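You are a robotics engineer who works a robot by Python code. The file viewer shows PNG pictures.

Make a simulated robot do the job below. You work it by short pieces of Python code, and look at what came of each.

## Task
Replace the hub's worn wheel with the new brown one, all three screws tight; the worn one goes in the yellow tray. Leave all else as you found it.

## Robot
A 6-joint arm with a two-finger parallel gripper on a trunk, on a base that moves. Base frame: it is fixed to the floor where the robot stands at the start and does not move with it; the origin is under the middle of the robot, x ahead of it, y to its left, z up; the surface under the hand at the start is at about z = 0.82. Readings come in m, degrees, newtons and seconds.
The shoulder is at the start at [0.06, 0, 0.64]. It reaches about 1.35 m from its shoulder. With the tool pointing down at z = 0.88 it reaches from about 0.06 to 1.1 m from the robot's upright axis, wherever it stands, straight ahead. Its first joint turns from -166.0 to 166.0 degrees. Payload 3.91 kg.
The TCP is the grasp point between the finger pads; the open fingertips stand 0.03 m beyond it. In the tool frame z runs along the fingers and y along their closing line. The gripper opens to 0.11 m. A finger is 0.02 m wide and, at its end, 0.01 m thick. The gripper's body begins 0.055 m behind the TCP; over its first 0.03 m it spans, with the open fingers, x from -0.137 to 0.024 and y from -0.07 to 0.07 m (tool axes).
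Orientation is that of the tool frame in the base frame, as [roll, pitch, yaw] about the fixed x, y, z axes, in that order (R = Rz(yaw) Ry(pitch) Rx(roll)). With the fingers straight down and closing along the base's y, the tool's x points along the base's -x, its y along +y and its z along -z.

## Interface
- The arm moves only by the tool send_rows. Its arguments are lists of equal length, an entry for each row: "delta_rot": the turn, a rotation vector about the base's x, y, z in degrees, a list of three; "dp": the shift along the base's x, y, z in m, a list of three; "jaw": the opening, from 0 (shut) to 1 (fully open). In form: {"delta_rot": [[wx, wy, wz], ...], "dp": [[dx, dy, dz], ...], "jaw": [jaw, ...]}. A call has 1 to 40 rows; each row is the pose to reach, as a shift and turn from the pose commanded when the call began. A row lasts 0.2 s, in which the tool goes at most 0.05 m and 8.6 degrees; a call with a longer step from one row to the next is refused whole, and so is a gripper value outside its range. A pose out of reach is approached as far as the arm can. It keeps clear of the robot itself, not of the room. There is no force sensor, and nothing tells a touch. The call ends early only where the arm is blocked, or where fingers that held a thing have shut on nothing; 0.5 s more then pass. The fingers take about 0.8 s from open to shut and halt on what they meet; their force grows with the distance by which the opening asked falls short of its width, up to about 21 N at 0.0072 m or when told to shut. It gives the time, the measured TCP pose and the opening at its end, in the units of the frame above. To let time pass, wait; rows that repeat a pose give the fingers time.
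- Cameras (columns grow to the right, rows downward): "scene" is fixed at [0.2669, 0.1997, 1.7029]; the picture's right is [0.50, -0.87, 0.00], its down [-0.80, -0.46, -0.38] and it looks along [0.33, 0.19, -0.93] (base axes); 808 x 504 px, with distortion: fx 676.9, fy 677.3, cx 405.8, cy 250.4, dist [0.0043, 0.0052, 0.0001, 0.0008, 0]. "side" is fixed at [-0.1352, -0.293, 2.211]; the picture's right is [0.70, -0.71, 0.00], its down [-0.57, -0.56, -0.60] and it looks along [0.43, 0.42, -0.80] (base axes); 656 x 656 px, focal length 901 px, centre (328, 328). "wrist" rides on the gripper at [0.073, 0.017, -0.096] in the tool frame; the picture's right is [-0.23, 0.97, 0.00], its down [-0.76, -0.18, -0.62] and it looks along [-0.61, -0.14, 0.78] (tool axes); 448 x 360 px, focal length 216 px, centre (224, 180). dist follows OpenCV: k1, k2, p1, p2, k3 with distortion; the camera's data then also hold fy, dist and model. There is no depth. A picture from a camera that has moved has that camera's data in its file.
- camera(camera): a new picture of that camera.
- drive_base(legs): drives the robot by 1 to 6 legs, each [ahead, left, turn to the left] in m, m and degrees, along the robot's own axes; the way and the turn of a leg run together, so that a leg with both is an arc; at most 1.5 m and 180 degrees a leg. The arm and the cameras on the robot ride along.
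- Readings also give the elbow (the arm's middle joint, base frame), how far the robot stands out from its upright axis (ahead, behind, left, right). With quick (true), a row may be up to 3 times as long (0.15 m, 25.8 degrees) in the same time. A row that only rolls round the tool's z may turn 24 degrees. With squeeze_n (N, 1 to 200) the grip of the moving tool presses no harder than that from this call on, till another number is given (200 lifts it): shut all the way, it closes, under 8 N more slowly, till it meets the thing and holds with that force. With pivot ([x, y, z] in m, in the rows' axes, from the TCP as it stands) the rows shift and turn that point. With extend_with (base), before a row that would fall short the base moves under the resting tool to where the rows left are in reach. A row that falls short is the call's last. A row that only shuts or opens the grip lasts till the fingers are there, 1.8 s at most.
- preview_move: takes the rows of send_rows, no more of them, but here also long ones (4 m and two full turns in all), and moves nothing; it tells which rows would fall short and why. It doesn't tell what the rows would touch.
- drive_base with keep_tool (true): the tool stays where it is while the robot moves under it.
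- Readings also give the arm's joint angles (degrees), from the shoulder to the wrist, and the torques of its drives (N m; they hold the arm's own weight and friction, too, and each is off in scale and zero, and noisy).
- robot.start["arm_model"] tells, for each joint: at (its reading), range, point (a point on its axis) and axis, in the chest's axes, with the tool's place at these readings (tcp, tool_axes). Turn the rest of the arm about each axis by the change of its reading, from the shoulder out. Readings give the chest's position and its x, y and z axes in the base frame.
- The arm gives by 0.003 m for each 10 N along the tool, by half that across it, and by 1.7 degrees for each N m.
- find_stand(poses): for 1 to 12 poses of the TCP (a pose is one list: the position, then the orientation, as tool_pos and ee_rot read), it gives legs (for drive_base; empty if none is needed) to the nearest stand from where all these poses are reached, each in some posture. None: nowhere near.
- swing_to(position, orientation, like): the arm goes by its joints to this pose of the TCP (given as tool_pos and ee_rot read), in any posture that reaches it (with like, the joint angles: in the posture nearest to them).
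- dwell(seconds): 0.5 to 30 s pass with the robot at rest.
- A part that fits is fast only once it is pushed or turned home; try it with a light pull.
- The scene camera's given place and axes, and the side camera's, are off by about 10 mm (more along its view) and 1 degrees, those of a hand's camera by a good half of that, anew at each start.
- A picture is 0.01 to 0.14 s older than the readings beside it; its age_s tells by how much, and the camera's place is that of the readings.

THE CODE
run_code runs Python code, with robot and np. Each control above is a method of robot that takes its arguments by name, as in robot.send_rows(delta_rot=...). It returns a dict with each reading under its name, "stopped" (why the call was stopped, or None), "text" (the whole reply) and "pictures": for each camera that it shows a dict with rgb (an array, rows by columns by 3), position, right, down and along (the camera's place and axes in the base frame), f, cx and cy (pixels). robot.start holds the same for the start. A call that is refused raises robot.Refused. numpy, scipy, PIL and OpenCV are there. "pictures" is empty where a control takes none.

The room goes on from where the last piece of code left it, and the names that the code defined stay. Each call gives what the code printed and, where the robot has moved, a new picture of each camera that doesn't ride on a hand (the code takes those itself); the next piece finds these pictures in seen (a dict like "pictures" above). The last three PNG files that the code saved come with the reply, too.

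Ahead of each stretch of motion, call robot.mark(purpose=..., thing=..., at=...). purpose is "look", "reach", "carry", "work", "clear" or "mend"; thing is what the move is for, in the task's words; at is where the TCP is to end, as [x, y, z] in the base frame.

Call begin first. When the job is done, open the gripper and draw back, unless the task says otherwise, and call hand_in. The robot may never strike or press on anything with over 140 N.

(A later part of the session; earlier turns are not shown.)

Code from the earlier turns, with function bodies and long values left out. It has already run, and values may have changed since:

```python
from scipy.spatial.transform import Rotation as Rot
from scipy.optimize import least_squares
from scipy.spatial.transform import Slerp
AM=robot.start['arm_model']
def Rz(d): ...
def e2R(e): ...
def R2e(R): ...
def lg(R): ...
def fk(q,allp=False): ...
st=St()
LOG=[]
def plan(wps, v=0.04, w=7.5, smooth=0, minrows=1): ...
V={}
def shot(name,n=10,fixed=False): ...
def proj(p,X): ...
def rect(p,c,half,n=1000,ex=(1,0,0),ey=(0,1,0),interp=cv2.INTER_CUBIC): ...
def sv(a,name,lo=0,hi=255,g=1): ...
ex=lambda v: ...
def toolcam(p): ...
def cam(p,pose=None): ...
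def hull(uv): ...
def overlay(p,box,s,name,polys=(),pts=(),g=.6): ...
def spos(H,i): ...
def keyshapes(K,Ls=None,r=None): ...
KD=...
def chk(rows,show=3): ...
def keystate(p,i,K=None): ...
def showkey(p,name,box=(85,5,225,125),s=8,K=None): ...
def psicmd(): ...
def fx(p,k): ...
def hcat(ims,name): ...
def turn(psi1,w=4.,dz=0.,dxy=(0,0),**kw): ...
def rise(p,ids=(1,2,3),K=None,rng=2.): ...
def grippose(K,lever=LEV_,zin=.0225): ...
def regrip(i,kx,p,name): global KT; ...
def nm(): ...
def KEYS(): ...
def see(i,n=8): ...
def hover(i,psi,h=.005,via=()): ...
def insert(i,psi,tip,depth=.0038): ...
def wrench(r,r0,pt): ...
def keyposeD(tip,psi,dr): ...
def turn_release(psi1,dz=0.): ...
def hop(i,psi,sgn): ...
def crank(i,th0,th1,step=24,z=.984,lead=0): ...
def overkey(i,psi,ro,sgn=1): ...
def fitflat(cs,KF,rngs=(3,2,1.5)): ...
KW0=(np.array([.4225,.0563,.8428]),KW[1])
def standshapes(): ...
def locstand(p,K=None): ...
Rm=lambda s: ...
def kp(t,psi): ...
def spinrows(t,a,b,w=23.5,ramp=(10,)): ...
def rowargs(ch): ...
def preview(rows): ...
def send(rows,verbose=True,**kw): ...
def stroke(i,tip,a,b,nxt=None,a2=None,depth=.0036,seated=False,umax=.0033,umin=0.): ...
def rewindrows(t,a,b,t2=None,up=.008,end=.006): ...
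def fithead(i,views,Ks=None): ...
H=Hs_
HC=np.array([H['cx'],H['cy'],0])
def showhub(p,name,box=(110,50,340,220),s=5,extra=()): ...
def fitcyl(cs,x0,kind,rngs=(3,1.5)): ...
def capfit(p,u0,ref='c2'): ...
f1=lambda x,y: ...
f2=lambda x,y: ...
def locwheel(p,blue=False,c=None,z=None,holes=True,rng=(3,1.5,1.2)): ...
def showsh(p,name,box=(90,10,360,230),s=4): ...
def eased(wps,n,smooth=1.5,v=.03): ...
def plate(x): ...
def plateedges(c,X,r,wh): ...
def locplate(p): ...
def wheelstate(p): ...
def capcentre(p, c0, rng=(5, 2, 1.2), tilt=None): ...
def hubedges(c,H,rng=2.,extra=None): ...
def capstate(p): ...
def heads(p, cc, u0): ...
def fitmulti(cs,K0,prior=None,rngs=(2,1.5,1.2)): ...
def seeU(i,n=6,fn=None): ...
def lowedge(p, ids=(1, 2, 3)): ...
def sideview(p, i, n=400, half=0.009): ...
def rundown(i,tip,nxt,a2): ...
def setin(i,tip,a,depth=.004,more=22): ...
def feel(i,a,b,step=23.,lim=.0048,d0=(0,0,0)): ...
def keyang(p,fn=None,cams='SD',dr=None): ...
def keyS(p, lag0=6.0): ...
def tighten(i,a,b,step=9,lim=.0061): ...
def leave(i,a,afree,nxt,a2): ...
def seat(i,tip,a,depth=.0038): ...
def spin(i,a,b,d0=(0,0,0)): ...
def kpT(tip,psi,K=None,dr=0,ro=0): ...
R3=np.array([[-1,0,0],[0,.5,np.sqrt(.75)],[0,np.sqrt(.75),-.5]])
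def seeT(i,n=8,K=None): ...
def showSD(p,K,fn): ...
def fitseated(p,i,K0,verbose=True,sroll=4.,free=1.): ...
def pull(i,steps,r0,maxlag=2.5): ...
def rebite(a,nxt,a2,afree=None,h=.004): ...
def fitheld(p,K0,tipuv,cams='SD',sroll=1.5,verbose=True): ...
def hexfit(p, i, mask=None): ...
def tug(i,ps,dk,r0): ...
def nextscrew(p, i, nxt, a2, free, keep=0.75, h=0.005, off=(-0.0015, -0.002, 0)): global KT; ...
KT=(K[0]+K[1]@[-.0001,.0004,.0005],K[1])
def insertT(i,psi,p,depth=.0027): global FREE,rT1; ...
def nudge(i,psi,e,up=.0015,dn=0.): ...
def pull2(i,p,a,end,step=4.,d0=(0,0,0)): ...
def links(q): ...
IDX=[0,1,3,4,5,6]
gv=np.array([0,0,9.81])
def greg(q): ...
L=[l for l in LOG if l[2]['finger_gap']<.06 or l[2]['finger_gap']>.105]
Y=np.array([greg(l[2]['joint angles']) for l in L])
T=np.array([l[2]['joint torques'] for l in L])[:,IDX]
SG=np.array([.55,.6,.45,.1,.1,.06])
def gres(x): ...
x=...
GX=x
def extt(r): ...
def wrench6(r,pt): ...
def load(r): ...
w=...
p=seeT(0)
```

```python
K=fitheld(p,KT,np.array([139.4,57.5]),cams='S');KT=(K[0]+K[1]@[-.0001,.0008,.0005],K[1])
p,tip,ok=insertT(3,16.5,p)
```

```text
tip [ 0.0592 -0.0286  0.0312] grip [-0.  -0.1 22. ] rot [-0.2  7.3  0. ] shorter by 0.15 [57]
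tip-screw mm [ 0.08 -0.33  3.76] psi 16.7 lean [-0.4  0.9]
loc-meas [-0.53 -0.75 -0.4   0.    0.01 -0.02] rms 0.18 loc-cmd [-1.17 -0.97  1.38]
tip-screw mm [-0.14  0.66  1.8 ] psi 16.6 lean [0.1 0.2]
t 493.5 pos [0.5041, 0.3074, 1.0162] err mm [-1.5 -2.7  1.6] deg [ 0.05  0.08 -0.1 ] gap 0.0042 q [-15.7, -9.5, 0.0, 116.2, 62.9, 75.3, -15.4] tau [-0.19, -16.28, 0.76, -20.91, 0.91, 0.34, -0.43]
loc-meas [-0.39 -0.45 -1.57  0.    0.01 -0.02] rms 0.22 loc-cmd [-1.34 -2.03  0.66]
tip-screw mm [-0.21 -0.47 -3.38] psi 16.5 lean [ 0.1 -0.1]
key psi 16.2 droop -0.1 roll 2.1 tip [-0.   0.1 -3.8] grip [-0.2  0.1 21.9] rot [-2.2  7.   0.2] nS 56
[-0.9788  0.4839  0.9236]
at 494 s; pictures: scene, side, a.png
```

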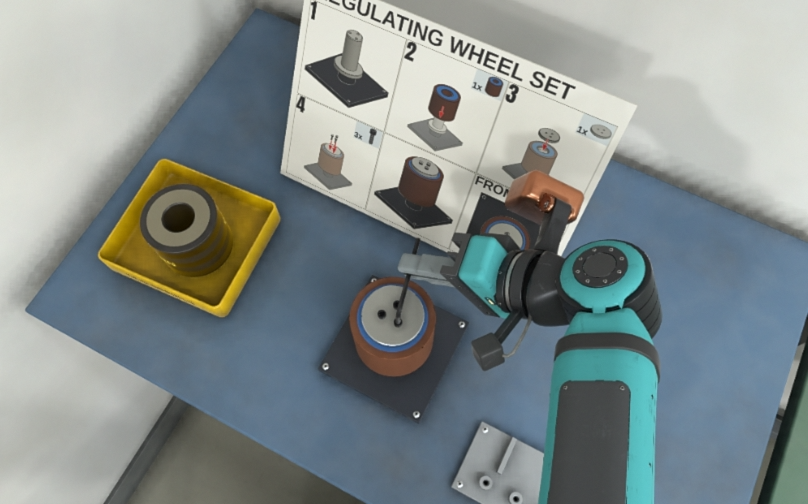

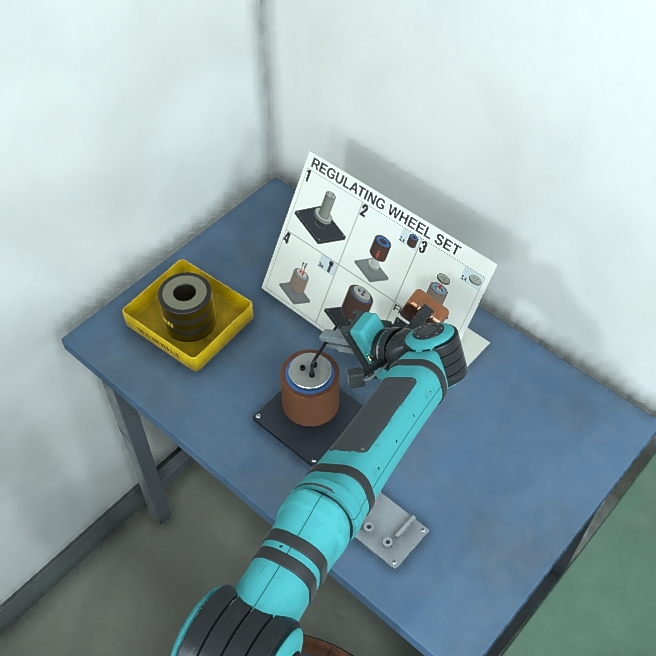

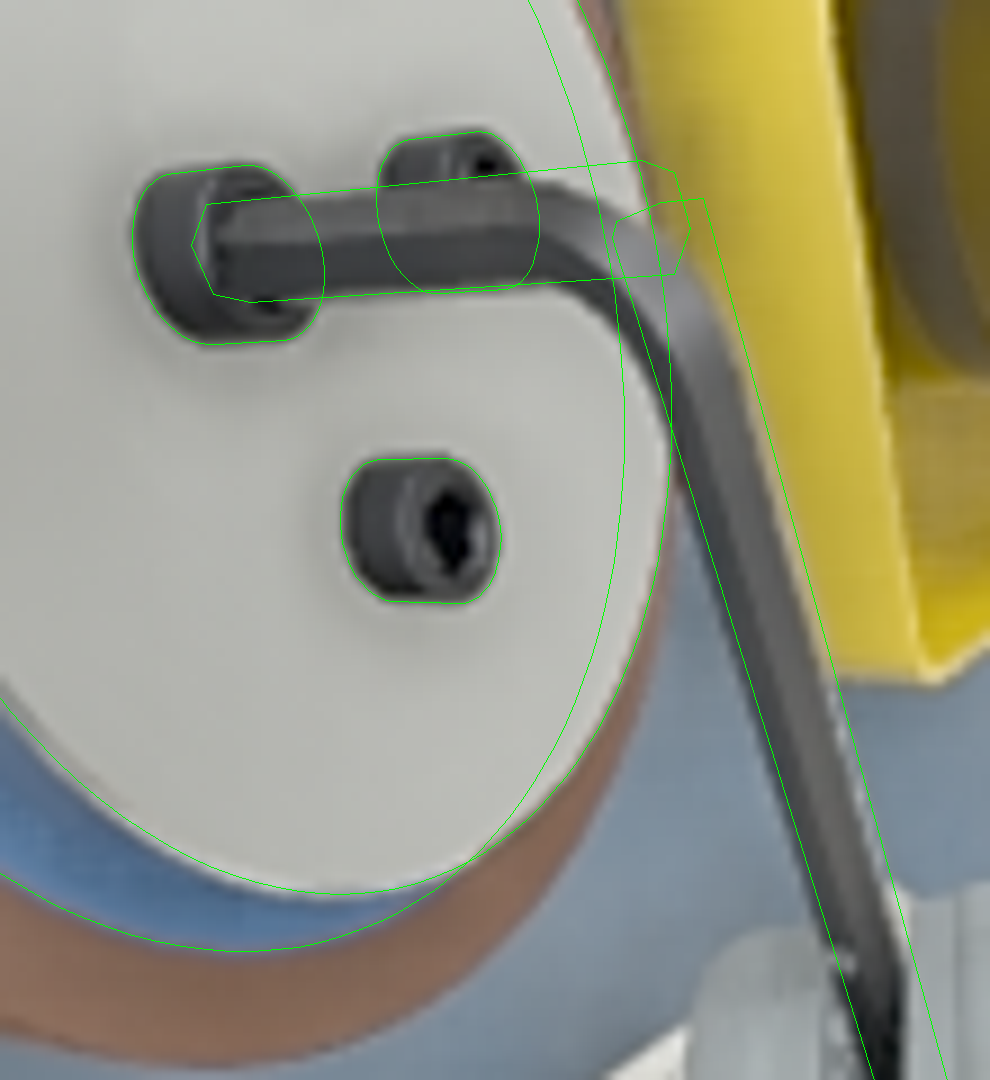

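```python
def tug(i,ps,dk):
    d=Rz(ps)@np.array(dk);turn(ps,w=2.5,dxy=d[:2],dz=d[2],verbose=False);p=seeT(i,6);K=fitseated(p,i,KT,free=2);r=st.r
    _,F,M,Tq=load(r);p['F']=F;print('  cmd',ps,'lag',round(p['kpsi']-ps,1),'gap',r['finger_gap'],'F',F.round(1),'couple',round(M,2),'torque',round(Tq,2),'hex',hexfit(p,1),hexfit(p,2))
    showkey(p,'a.png',box=(70,0,270,180),s=6,K=K);return p
a=5.;p=tug(3,a,(0,-.0009,-.0005))
while a>-40 and p['F'][1]<13:
    k0=p['kpsi'];a-=6;p=tug(3,a,(0,-.00025,0))
    if k0-p['kpsi']<3.8 or st.r['finger_gap']>.005: break
```

```text
loc-meas [-0.49 -0.81 -0.62  0.01  0.01 -0.01] rms 0.2 loc-cmd [-1.66 -0.5   0.95]
key psi 5.3 droop 0.1 roll 1.6 tip [-0.1  0.1 -3.7] grip [-0.3  0.2 22.1] rot [-1.5  7.7 -0.1] nS 60
  cmd 5.0 lag 0.3 gap 0.0042 F [0.7 4.1 3.4] couple -0.1 torque 0.14 hex (np.float32(18.3), np.float32(0.17)) (np.float32(30.5), np.float32(0.06))
loc-meas [-0.58 -0.62 -0.49  0.01  0.   -0.01] rms 0.19 loc-cmd [-1.19  0.18  0.39]
key psi -0.5 droop 0.5 roll 1.3 tip [-0.1  0.1 -3.8] grip [-0.1  0.3 22. ] rot [-1.1  7.7  0. ] nS 59
  cmd -1.0 lag 0.5 gap 0.0045 F [-0.6  6.8  4.3] couple -0.24 torque 0.16 hex (np.float32(27.4), np.float32(0.06)) (np.float32(20.0), np.float32(0.15))
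loc-meas [-0.49 -0.1  -0.39  0.01  0.   -0.  ] rms 0.18 loc-cmd [-1.19  0.91  0.62]
key psi -5.8 droop 0.2 roll 1.5 tip [-0.1  0.1 -3.8] grip [-0.   0.5 21.9] rot [-1.5  8.3 -0.3] nS 56
  cmd -7.0 lag 1.2 gap 0.0043 F [-1.8  7.3  1.8] couple -0.14 torque 0.28 hex (np.float32(39.1), np.float32(0.21)) (np.float32(42.9), np.float32(0.2))
loc-meas [-1.13 -0.01 -1.03  0.   -0.01  0.01] rms 0.2 loc-cmd [-0.89  1.3   0.37]
key psi -11.8 droop 0.6 roll 1.7 tip [-0.1  0.1 -3.5] grip [-0.1  0.4 21.7] rot [-1.5  8.5 -0.1] nS 61
  cmd -13.0 lag 1.2 gap 0.0043 F [-1.4  8.2  1.9] couple -0.04 torque 0.44 hex (np.float32(34.2), np.float32(0.12)) (np.float32(19.8), np.float32(0.07))
loc-meas [-0.89  0.   -0.31  0.02 -0.    0.  ] rms 0.21 loc-cmd [-0.58  1.77  0.49]
key psi -17.7 droop 0.2 roll 1.9 tip [-0.1  0.2 -3.3] grip [ 0.   0.6 21.2] rot [-1.8  8.4 -0.1] nS 58
  cmd -19.0 lag 1.3 gap 0.0043 F [-4.4 11.4 -0.3] couple -0.12 torque 0.54 hex (np.float32(38.8), np.float32(0.13)) (np.float32(11.4), np.float32(0.11))
loc-meas [-1.    0.22 -0.52 -0.   -0.    0.  ] rms 0.22 loc-cmd [-0.3   1.72  0.16]
key psi -23.6 droop 0.7 roll 1.6 tip [-0.1  0.1 -3.9] grip [ 0.1  0.2 22. ] rot [-1.2  8.9 -0.3] nS 60
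  cmd -25.0 lag 1.4 gap 0.0043 F [ 1.4 13.6  3.7] couple -0.05 torque 0.73 hex (np.float32(30.4), np.float32(0.09)) (np.float32(12.0), np.float32(0.15))
at 500 s; pictures: scene, side, a.png
```

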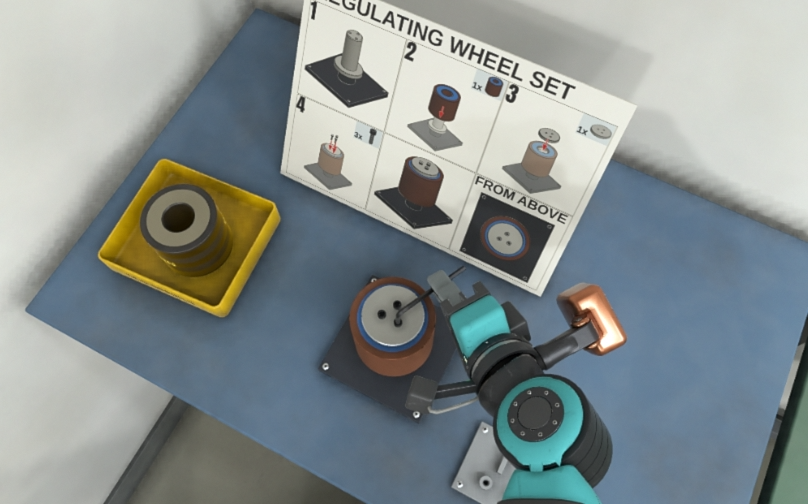

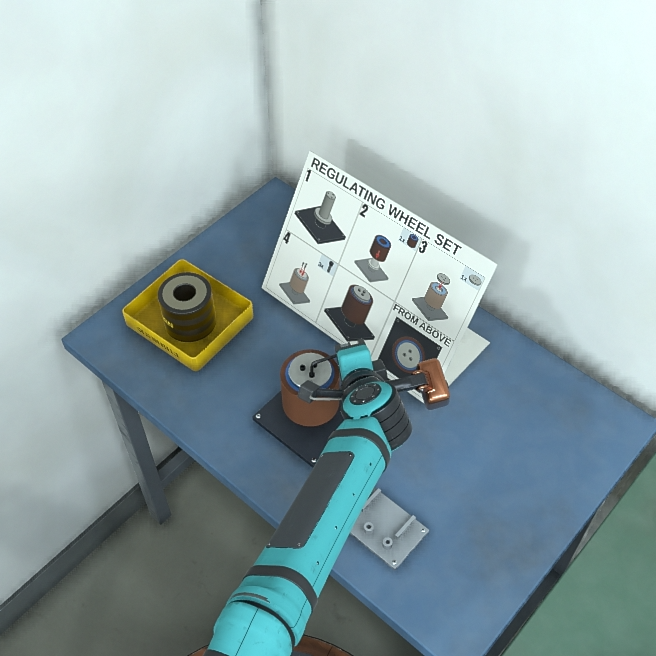

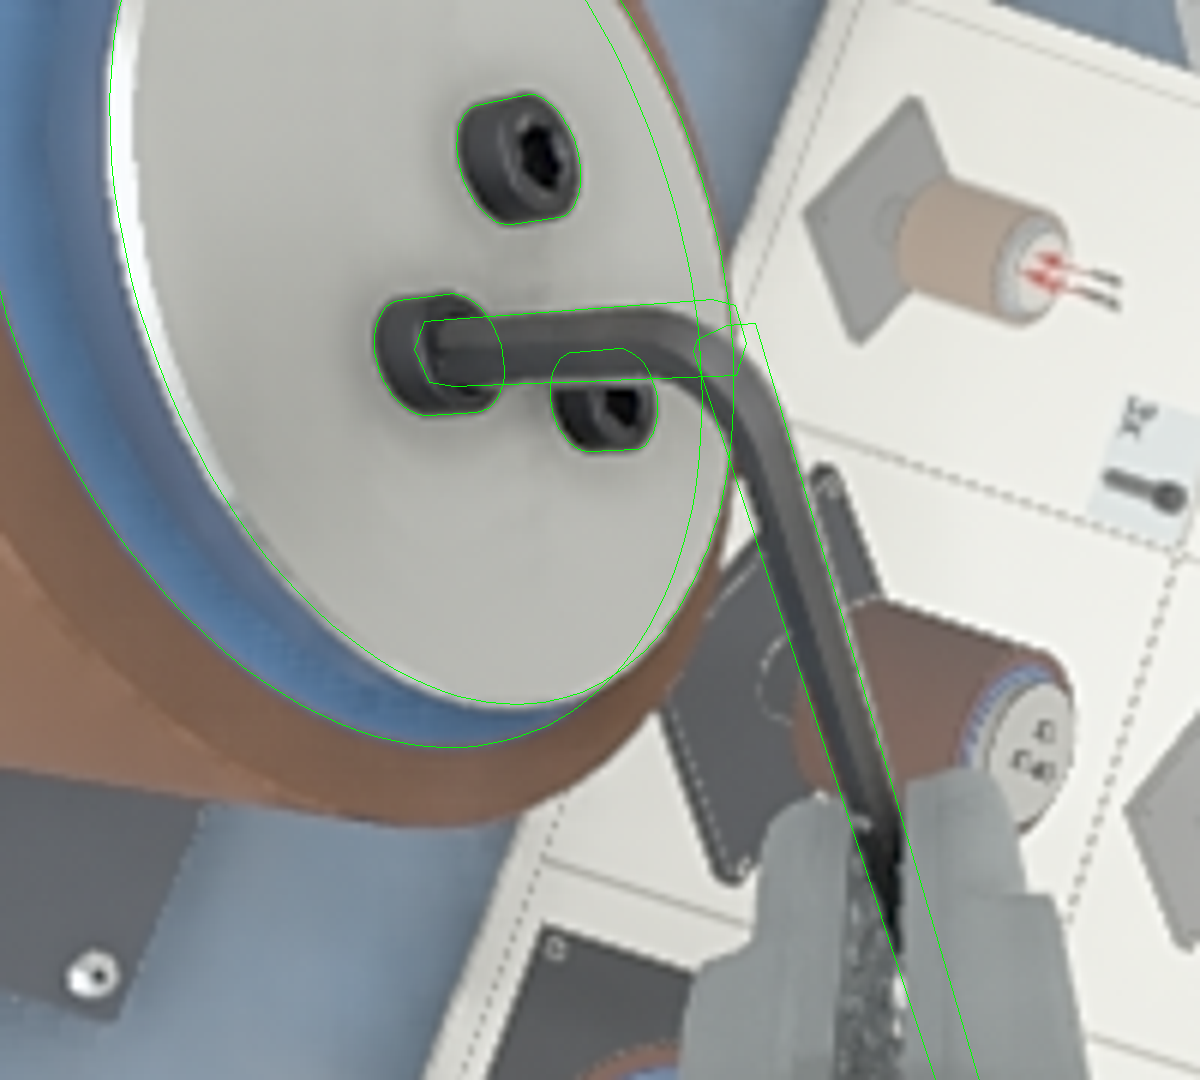

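```python
a-=6;p=tug(3,a,(0,-.00025,0))
nextscrew(p,3,1,-23.5,(-.0013,-.0015,0),keep=.85,h=.003,off=(-.0013,-.002,0.0005))
p=seeT(0);tip,psi=keystate(p,1);rT1=st.r;print([hexfit(p,i) for i in(1,2,3)])
hcat([showkey(p,None,box=(120,30,210,110),s=10),overlay(p,(120,30,210,110),10,None)],'a.png')
sv(np.hstack([rect(cam(p),spos(H,i),.006,420) for i in(1,2,3)]),'b.png',0,90)
```

```text
loc-meas [ 0.09  0.47 -1.23  0.02  0.   -0.01] rms 0.22 loc-cmd [0.06 2.19 0.4 ]
key psi -29.5 droop 0.2 roll 1.4 tip [-0.   0.1 -4. ] grip [ 0.1  0.3 21.8] rot [-1.2  8.8 -0.6] nS 77
  cmd -31.0 lag 1.5 gap 0.0043 F [-2.  14.4  2.1] couple 0.07 torque 0.89 hex (np.float32(40.4), np.float32(0.17)) (np.float32(8.2), np.float32(0.14))
rows 10 min [-24. -24.   0. 125.  54.  33.  11.] max [-20. -22.   0. 128.  60.  39.  19.] ok True
every row is in reach
t 503.6 pos [0.4876, 0.2935, 1.0207] err mm [-1.3 -1.6 -0.9] deg [ 0.25 -0.3   0.12] gap 0.0042 q [-23.6, -22.3, 0.0, 125.4, 55.1, 35.6, 17.0] tau [-2.09, -3.63, 1.39, -22.21, 0.64, -0.33, -0.36]
loc-meas [-0.6  -0.17 -0.03  0.01  0.04 -0.  ] rms 0.19 loc-cmd [-1.64 -1.55 -0.44]
tip-screw mm [-0.26  0.57  2.09] psi -23.4 lean [-0.2 -0.3]
[(np.float32(19.0), np.float32(0.28)), (np.float32(43.3), np.float32(0.06)), (np.float32(44.6), np.float32(0.27))]
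at 504 s; pictures: scene, side, a.png, b.png
```

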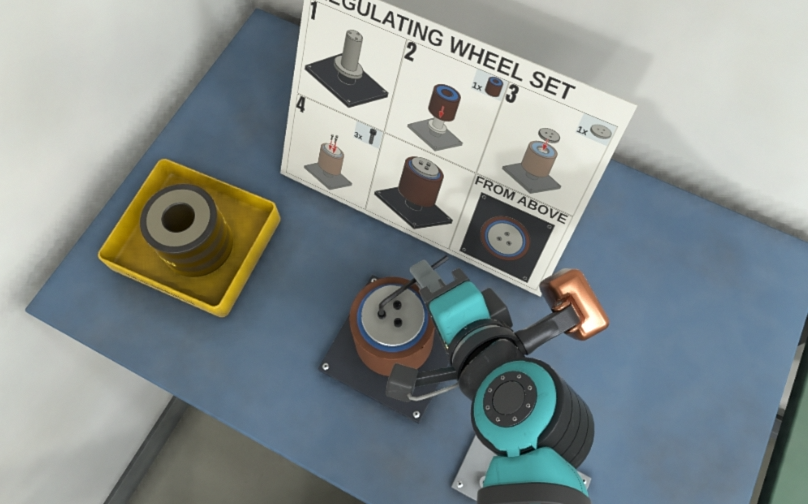

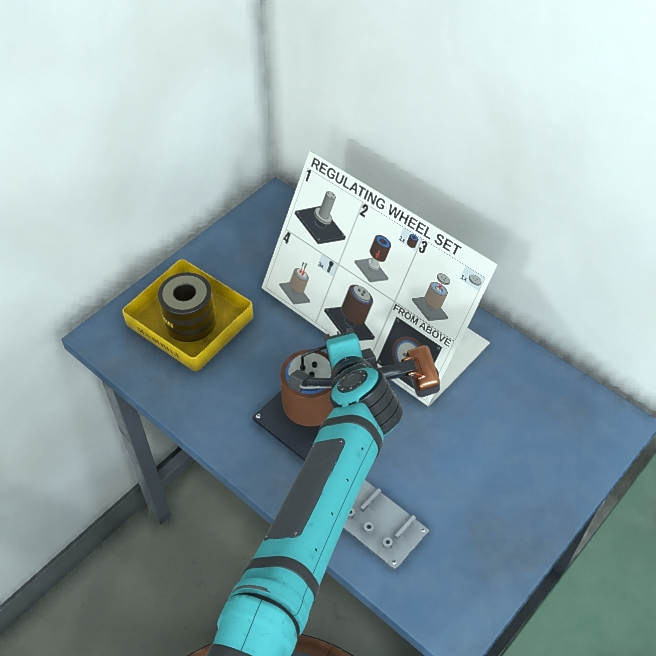

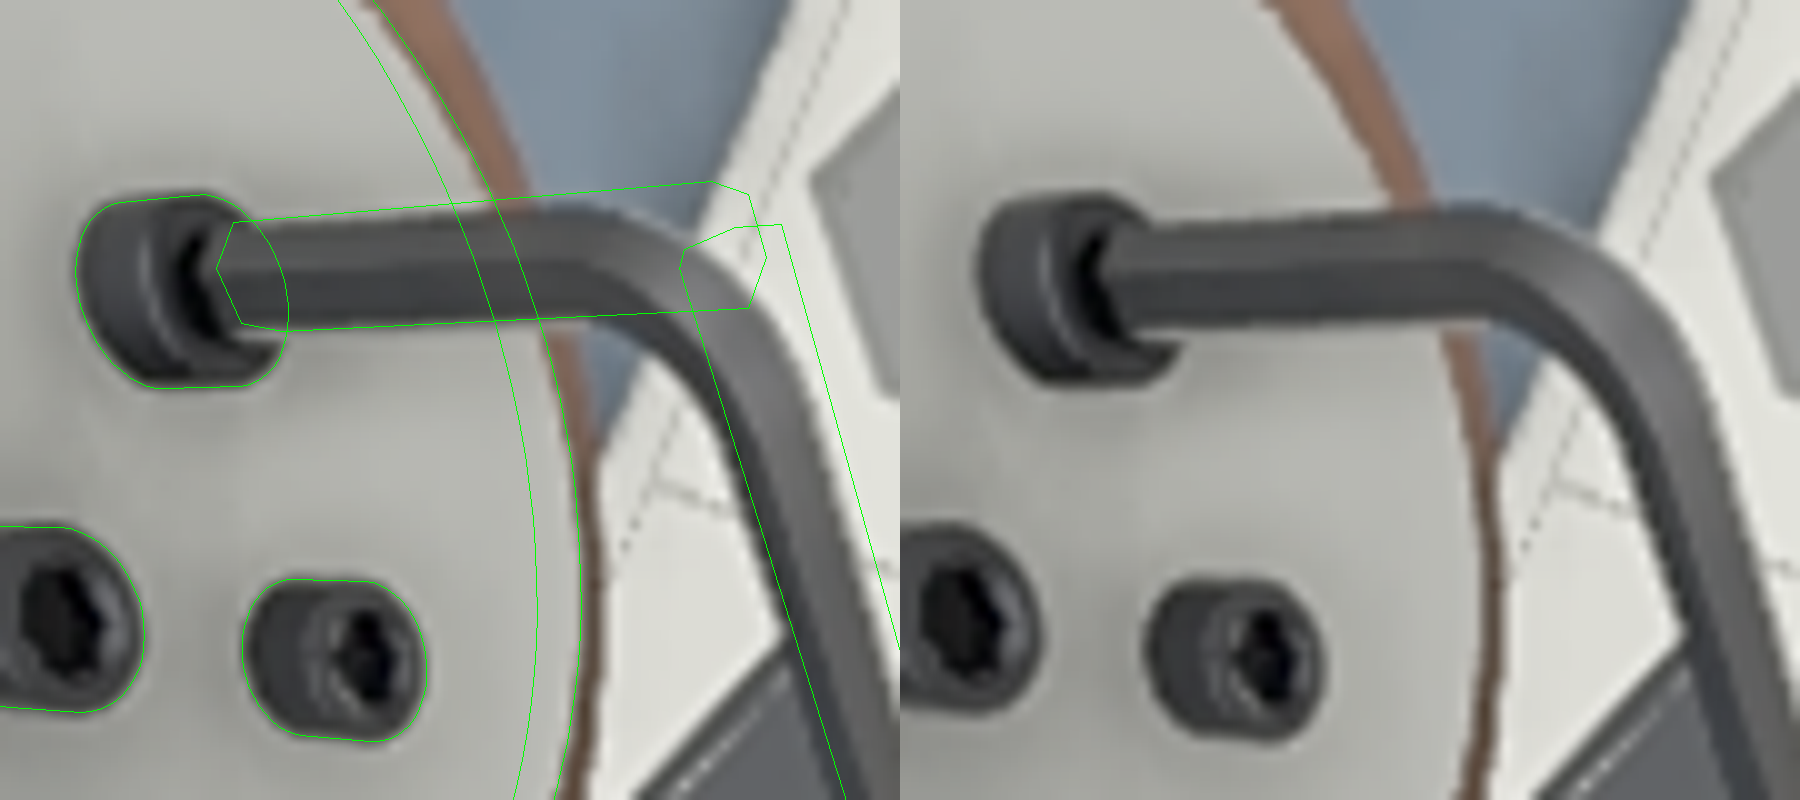

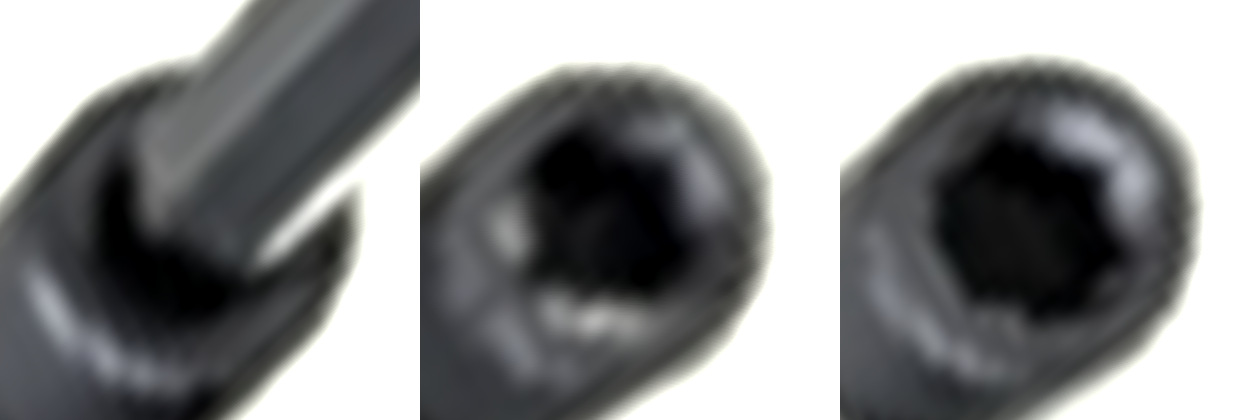

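```python
K=fitheld(p,KT,np.array([139.5,56.8]),cams='S');KH=K;KT=(K[0]+K[1]@[-.0001,.0008,.0005],K[1])
p,tip,ok=insertT(1,round(psicmd(),1) if abs(psicmd()+23.5)<1.5 else -23.5,p)
```

```text
tip [ 0.0597 -0.0281  0.0302] grip [ 0.2  0.  21.6] rot [-1.1  8.2  0.2] shorter by 0.29 [71]
tip-screw mm [-0.93  0.1   2.71] psi -23.1 lean [ 0.1 -0.2]
loc-meas [-0.79 -0.05 -0.32  0.01  0.03  0.02] rms 0.19 loc-cmd [-1.88 -1.75  0.24]
tip-screw mm [-0.74 -0.16  2.11] psi -23.1 lean [ 0.1 -0.2]
loc-meas [-0.49 -0.39 -1.03  0.01  0.03  0.02] rms 0.2 loc-cmd [-0.67 -2.33  0.41]
tip-screw mm [ 1.04 -0.66  1.3 ] psi -23.2 lean [ 0.1 -0.2]
loc-meas [-0.44 -0.57 -0.86  0.    0.02  0.01] rms 0.18 loc-cmd [-1.44 -1.63  0.08]
tip-screw mm [-0.52  0.46  0.88] psi -23.1 lean [ 0.1 -0.2]
t 507.1 pos [0.4884, 0.293, 1.0173] err mm [-1.  -2.3  1.6] deg [0.4  0.17 0.11] gap 0.0044 q [-23.5, -22.1, 0.0, 125.7, 55.8, 35.6, 16.3] tau [-1.27, -3.44, 1.16, -22.02, 0.29, -0.64, -0.41]
loc-meas [-1.26 -0.92 -0.06  0.    0.05  0.02] rms 0.2 loc-cmd [-1.75 -1.91  1.99]
tip-screw mm [-0.57 -0.04 -0.58] psi -23.1 lean [ 0.2 -0.3]
key psi -23.2 droop 0.3 roll 2.1 tip [-0.   0.1 -1. ] grip [-0.1  0.2 21.5] rot [-3.   8.1  0.3] nS 63
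[-1.1632  0.3122  0.8292]
at 507 s; pictures: scene, side, a.png
```

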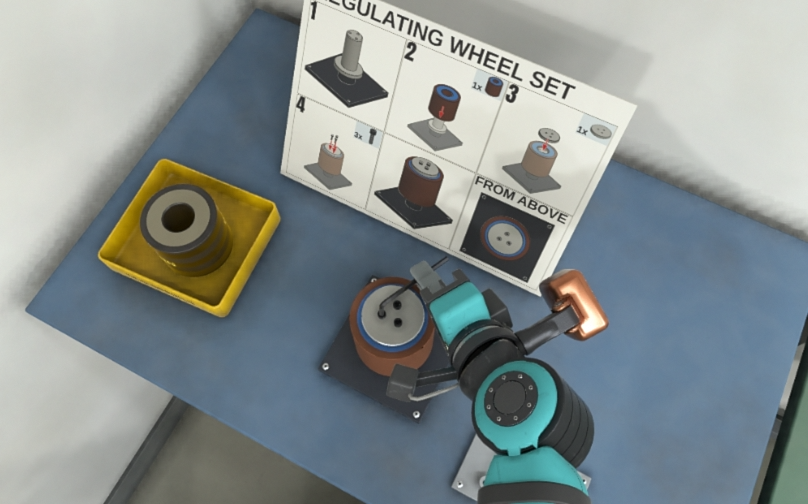

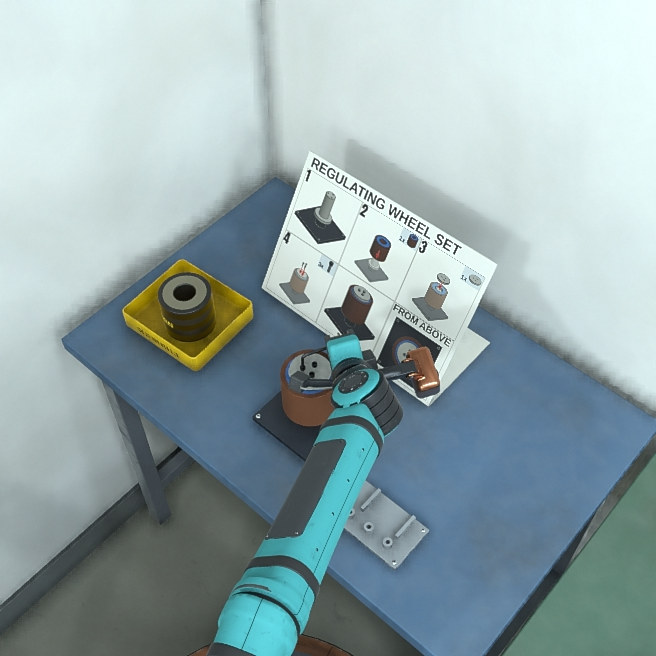

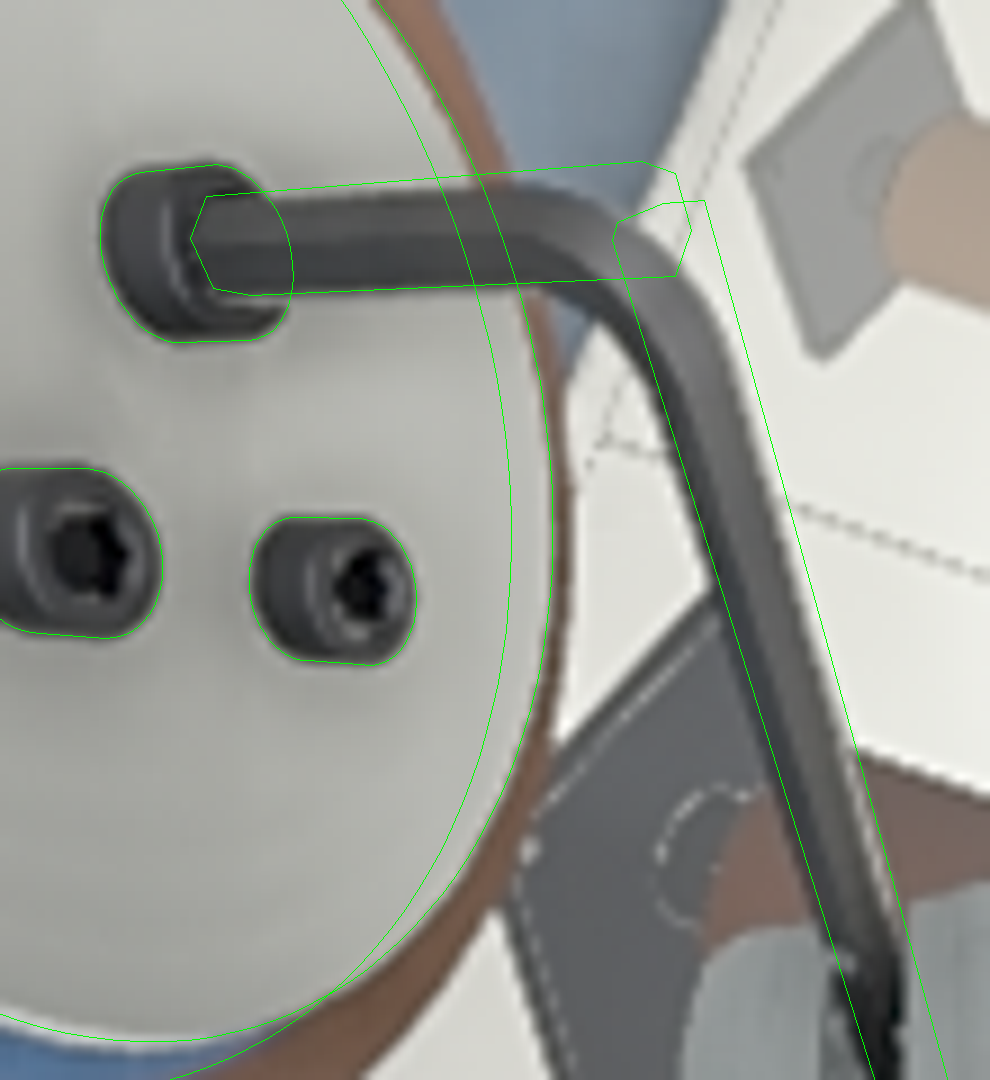

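```python
turn(-22,w=.4,dxy=(.0004,0),dz=-.0018)
p=seeT(1);tip,_=keystate(p,1);K=fitseated(p,1,KT);showkey(p,'a.png',box=(120,30,230,150),s=9);print(load(st.r))
```

```text
t 508.2 pos [0.489, 0.2954, 1.0159] err mm [-1.7 -0.8  2. ] deg [ 0.36  0.32 -0.5 ] gap 0.0045 q [-23.4, -21.9, 0.0, 125.7, 56.6, 36.1, 15.2] tau [-2.53, -3.95, 1.63, -19.26, 0.1, 0.5, -0.44]
loc-meas [-1.17 -0.11 -1.05 -0.    0.02  0.  ] rms 0.21 loc-cmd [-2.26 -1.46  1.56]
tip-screw mm [-0.35  0.88 -2.73] psi -22.5 lean [ 0.3 -0.3]
key psi -22.3 droop 0.1 roll 1.2 tip [-0.1  0.1 -3. ] grip [-0.1  0.4 21.1] rot [-2.1  8.2 -0.1] nS 67
(np.float64(-25.500000000000004), array([2.6154, 1.6362, 3.4023]), np.float64(-0.029075303967461396), np.float64(0.06517178627595234))
at 508 s; pictures: scene, side, a.png
```

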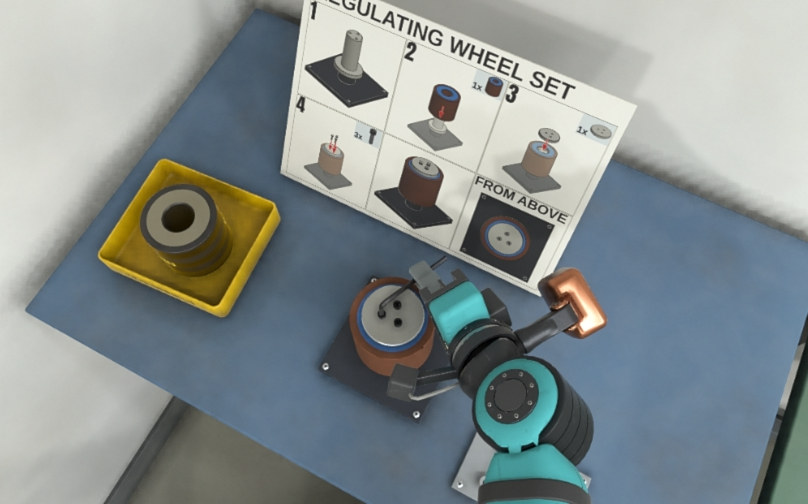

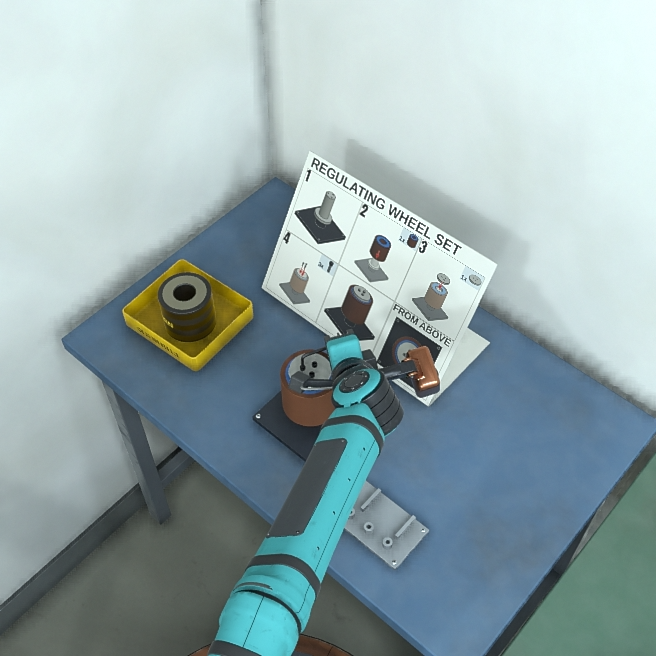

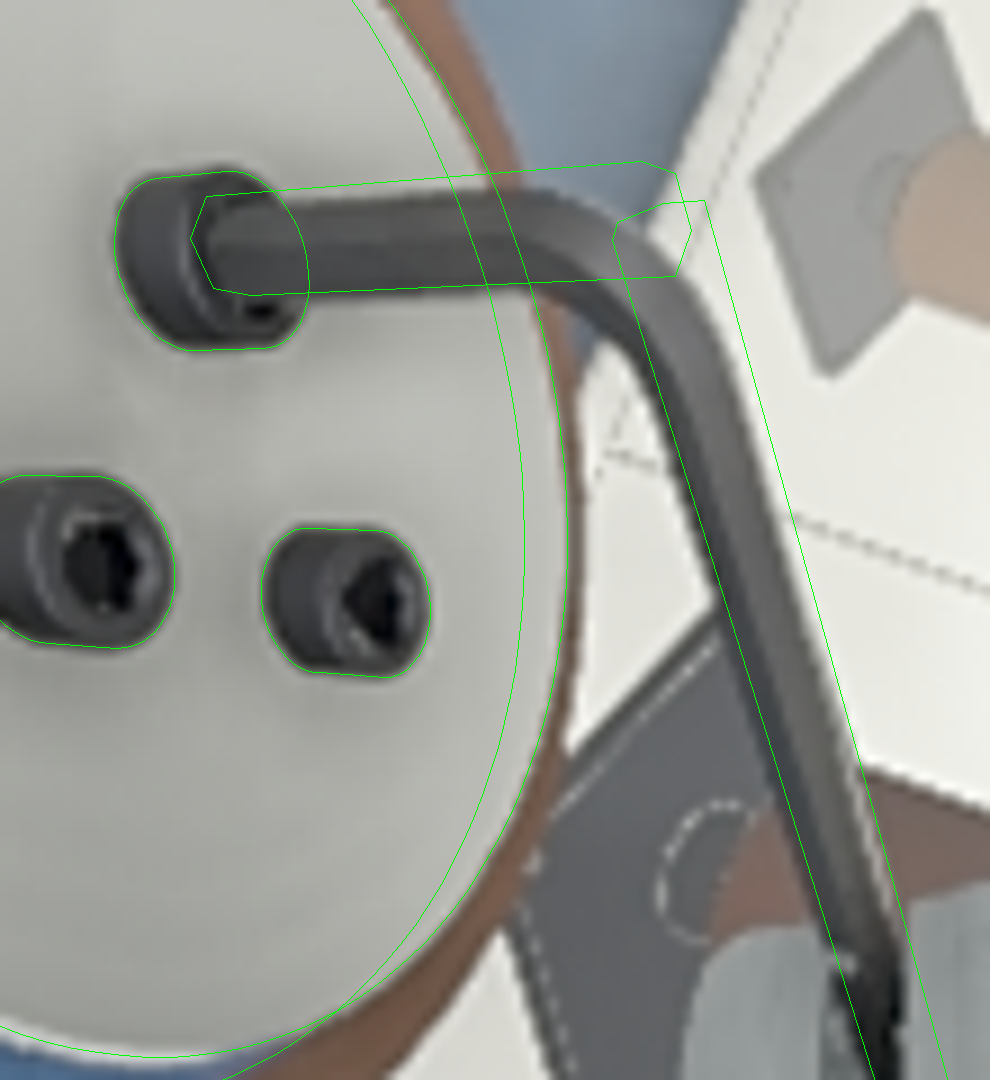

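```python
p=tug(1,-29.,(.0003,0,-.0007))
a=-35.;p=tug(1,a,(0,-.002,0))
while a>-60 and p['F'][1]<14:
    k0=p['kpsi'];a-=5;p=tug(1,a,(0,-.0004,0))
    if k0-p['kpsi']<3 or st.r['finger_gap']>.005: break
```

```text
loc-meas [-0.73  1.09 -0.69  0.02  0.03  0.01] rms 0.19 loc-cmd [-2.1  -1.32  1.55]
key psi -29.1 droop 0.3 roll 0.6 tip [-0.   0.1 -3.8] grip [ 0.   0.1 21.5] rot [-1.1  8.1  0.2] nS 69
  cmd -29.0 lag -0.1 gap 0.0042 F [2.  0.8 5.3] couple -0.24 torque -0.2 hex (np.float32(43.0), np.float32(0.09)) (np.float32(55.0), np.float32(0.08))
loc-meas [-1.14  0.97 -0.39  0.02  0.01  0.02] rms 0.19 loc-cmd [-0.77  1.19  2.21]
key psi -33.9 droop -0.5 roll 1.6 tip [ 0.   0.1 -3.7] grip [ 0.   0.3 21.4] rot [-2.2  8.9 -0.6] nS 75
  cmd -35.0 lag 1.1 gap 0.0042 F [ 2.7 10.3  7.2] couple 0.1 torque 0.69 hex (np.float32(28.2), np.float32(0.16)) (np.float32(0.2), np.float32(0.16))
loc-meas [-0.69  0.91 -1.03  0.01  0.02  0.02] rms 0.2 loc-cmd [-0.53  1.48  2.14]
key psi -38.7 droop -0.4 roll 1.9 tip [ 0.1  0.1 -3.7] grip [-0.   0.4 21.4] rot [-2.4  9.4 -0.6] nS 80
  cmd -40.0 lag 1.3 gap 0.0042 F [ 3.4 12.   7.6] couple 0.12 torque 0.81 hex (np.float32(30.0), np.float32(0.18)) (np.float32(48.5), np.float32(0.16))
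loc-meas [-0.29  0.25 -0.06  0.01  0.01  0.01] rms 0.16 loc-cmd [-0.22  1.25  1.72]
key psi -43.7 droop 0.3 roll 2.4 tip [ 0.1  0.1 -3.4] grip [-0.1  0.3 21.6] rot [-2.8  9.6 -0.1] nS 80
  cmd -45.0 lag 1.3 gap 0.0042 F [-1.5 16.  11.1] couple -0.08 torque 0.84 hex (np.float32(32.3), np.float32(0.07)) (np.float32(58.2), np.float32(0.12))
at 513 s; pictures: scene, side, a.png
```

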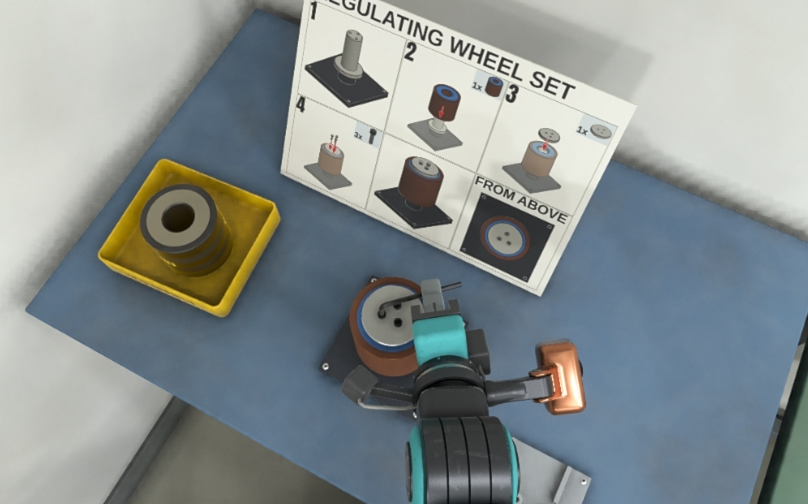

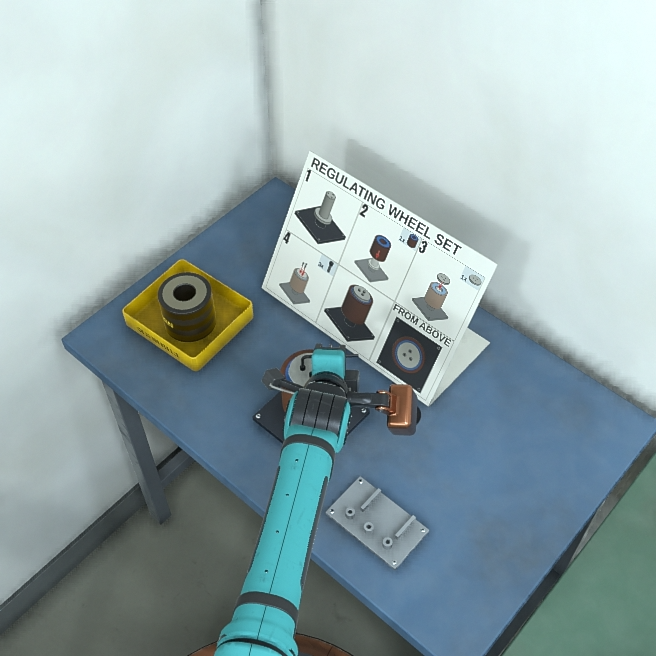

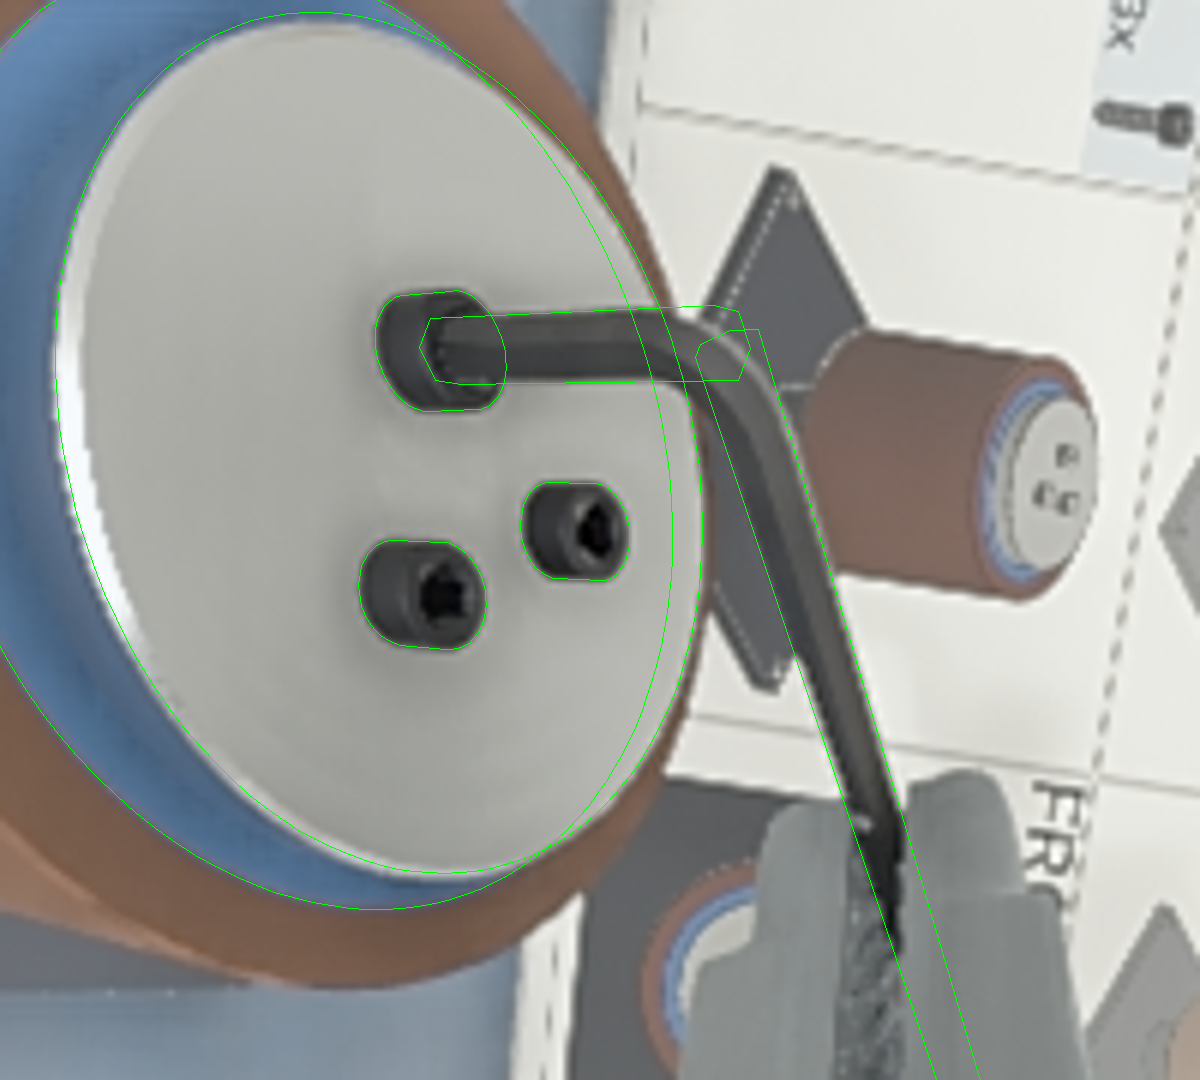

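```python
ps1=p
ks=list(V.keys())[:10];print([(k,V[k].get('tp')) for k in ks])
ims=[]
for k in ks:
    q=V[k]
    if 'tp' in q and q['tp'][2]<.95 and q['tp'][1]<.2:
        c=cam(q);ims.append(overlay(c,(90,20,300,240),4,None,[hull(proj(c,X)) for X in keyshapes(KW0).values()]))
hcat(ims[:2],'a.png')
```

```text
[('w0', array([0.3163, 0.5093, 1.1521])), ('w1', array([0.4105, 0.4162, 1.0995])), ('w2', array([0.4646, 0.3463, 1.0266])), ('w3', array([0.421 , 0.212 , 1.0216])), ('w4', array([0.3566, 0.1162, 0.908 ])), ('S', None), ('D', None), ('w5', array([0.3646, 0.1108, 0.8795])), ('w6', array([0.3738, 0.1115, 0.8647])), ('w7', array([0.3728, 0.1081, 0.9249]))]
at 513 s; pictures: a.png
```

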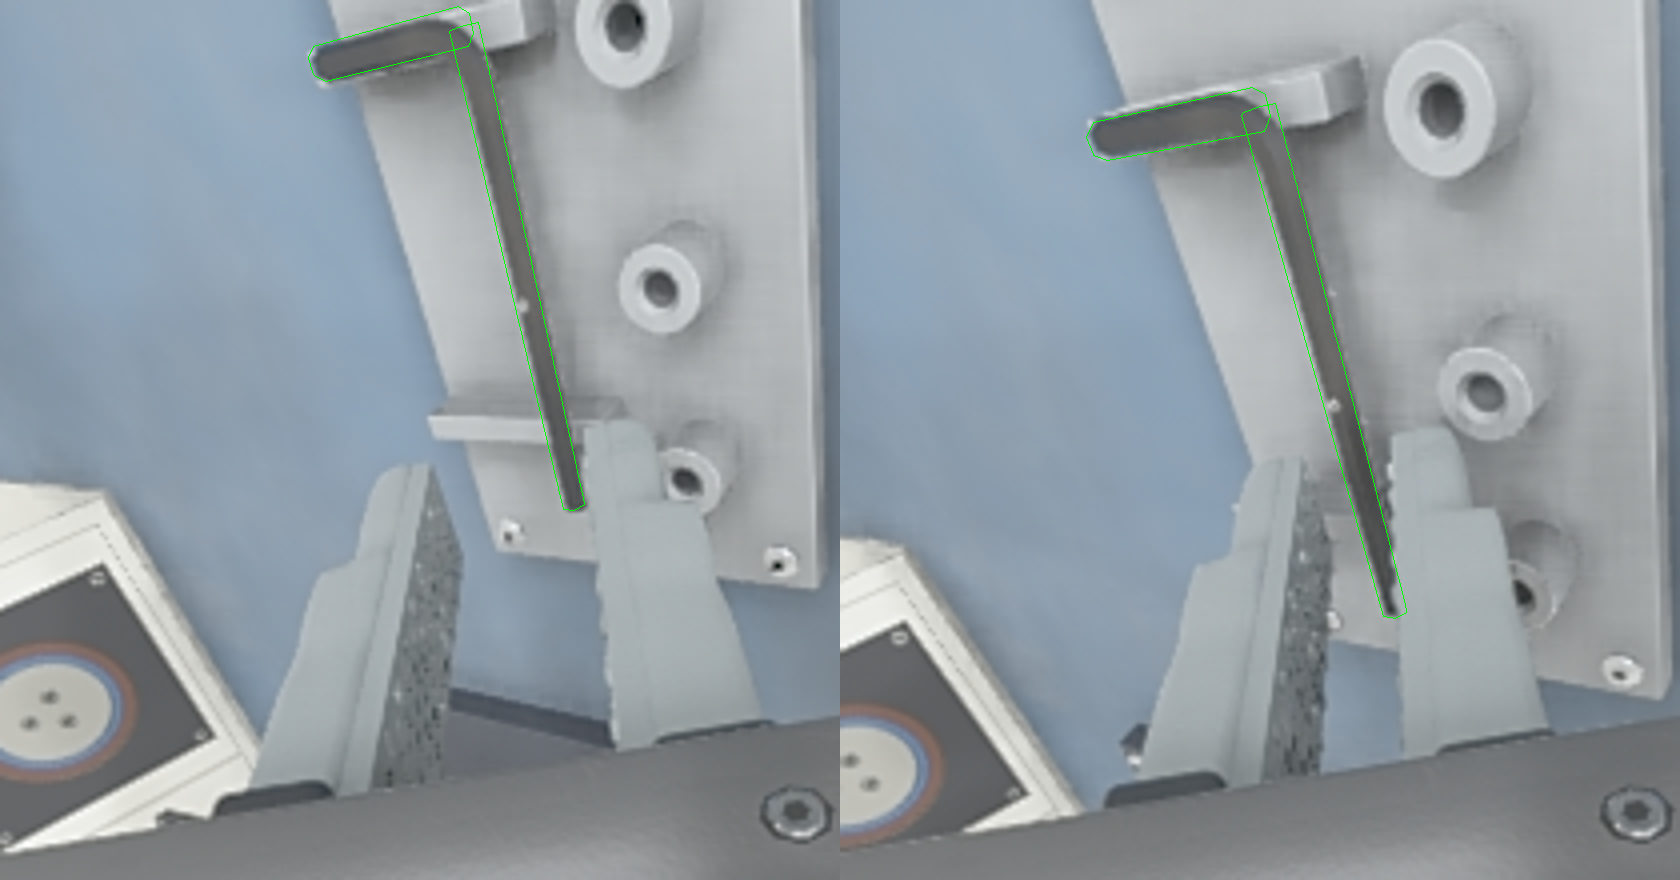

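```python
rows=nextscrew(p,1,None,0,(-.0016,-.0015,0),keep=.85)
g0=np.array([.0576,0,KD[0]]);KT=(KH[0]+KH[1]@g0-KT[1]@g0,KT[1])
KG=(KW0[0]+[.001,0,0],KW0[1]);Rg=KG[1]@KT[1].T;Pg=KG[0]-Rg@KT[0];print(Pg,R2e(Rg))
sv_=(st.p,st.R,st.j);st.p,st.R,_=rows[-1];sl=Slerp([0,1],Rot.from_matrix([st.R,Rg]));S=lambda u:sl(u).as_matrix();print(np.linalg.norm(lg(Rg@st.R.T)))
hv=Pg+[.001,.002,.013]
r2=plan([(st.p+[0,0,.03],S(.03),0),(np.array([.43,.19,1.04]),S(.5),0),(np.array([.385,.125,.95]),S(.92),0),(hv+[0,0,.015],Rg,0)],v=.02,w=7,smooth=1.2)+[(hv+[0,0,.005],Rg,0),(hv,Rg,0)]
st.p,st.R,st.j=sv_
body=np.array([[x,y,z] for x in np.linspace(-.145,.1,12) for y in(-.07,0,.07) for z in(-.055,-.1,-.16)]+[[x,y,z] for x in(-.01,.01) for y in(-.015,.015) for z in(0,.03)]+list(np.vstack(list(keyshapes(KT).values()))))
dw=[];dc=[]
for P_,R_,_ in r2:
    X=P_+body@R_.T;dw.append(np.hypot(np.clip(np.linalg.norm((X-HC)[:,:2],axis=1)-.05,0,None),np.clip(X[:,2]-.976,0,None)).min());dc.append((.6+(X[:,2]-.82)*.615-X[:,0]).min())
print(np.round(dw,3),min(dc));rows+=r2
if chk(rows) and preview(rows) and min(dw)>.015 and min(dc)>.03:
    robot.mark(purpose='carry',thing='hex key',at=Pg.tolist());send(rows)
    p=shot(nm(),8,fixed=True);locstand(p,KT);c=cam(p)
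    overlay(c,(110,20,300,200),6,'a.png',[hull(proj(c,X)) for X in list(keyshapes(KG).values())+list(standshapes().values())]+[hull(proj(toolcam(p),X)) for X in keyshapes(KT).values()])
```

```text
[0.3767 0.1085 0.8611] [-148.4065    7.3729  -82.5249]
145.03883658780921
[0.019 0.024 0.022 0.016 0.012 0.021 0.037 0.053 0.055 0.06  0.066 0.071 0.073 0.076 0.078 0.081 0.087 0.095 0.101 0.09  0.083 0.072 0.057 0.05
 0.048 0.047] 0.19441730759023523
rows 31 min [-33. -37.   0. 123.   0.  19. -76.] max [-17. -25.   0. 141.  33.  55.  69.] ok True
every row is in reach
at 513 s; pictures: scene, side
```

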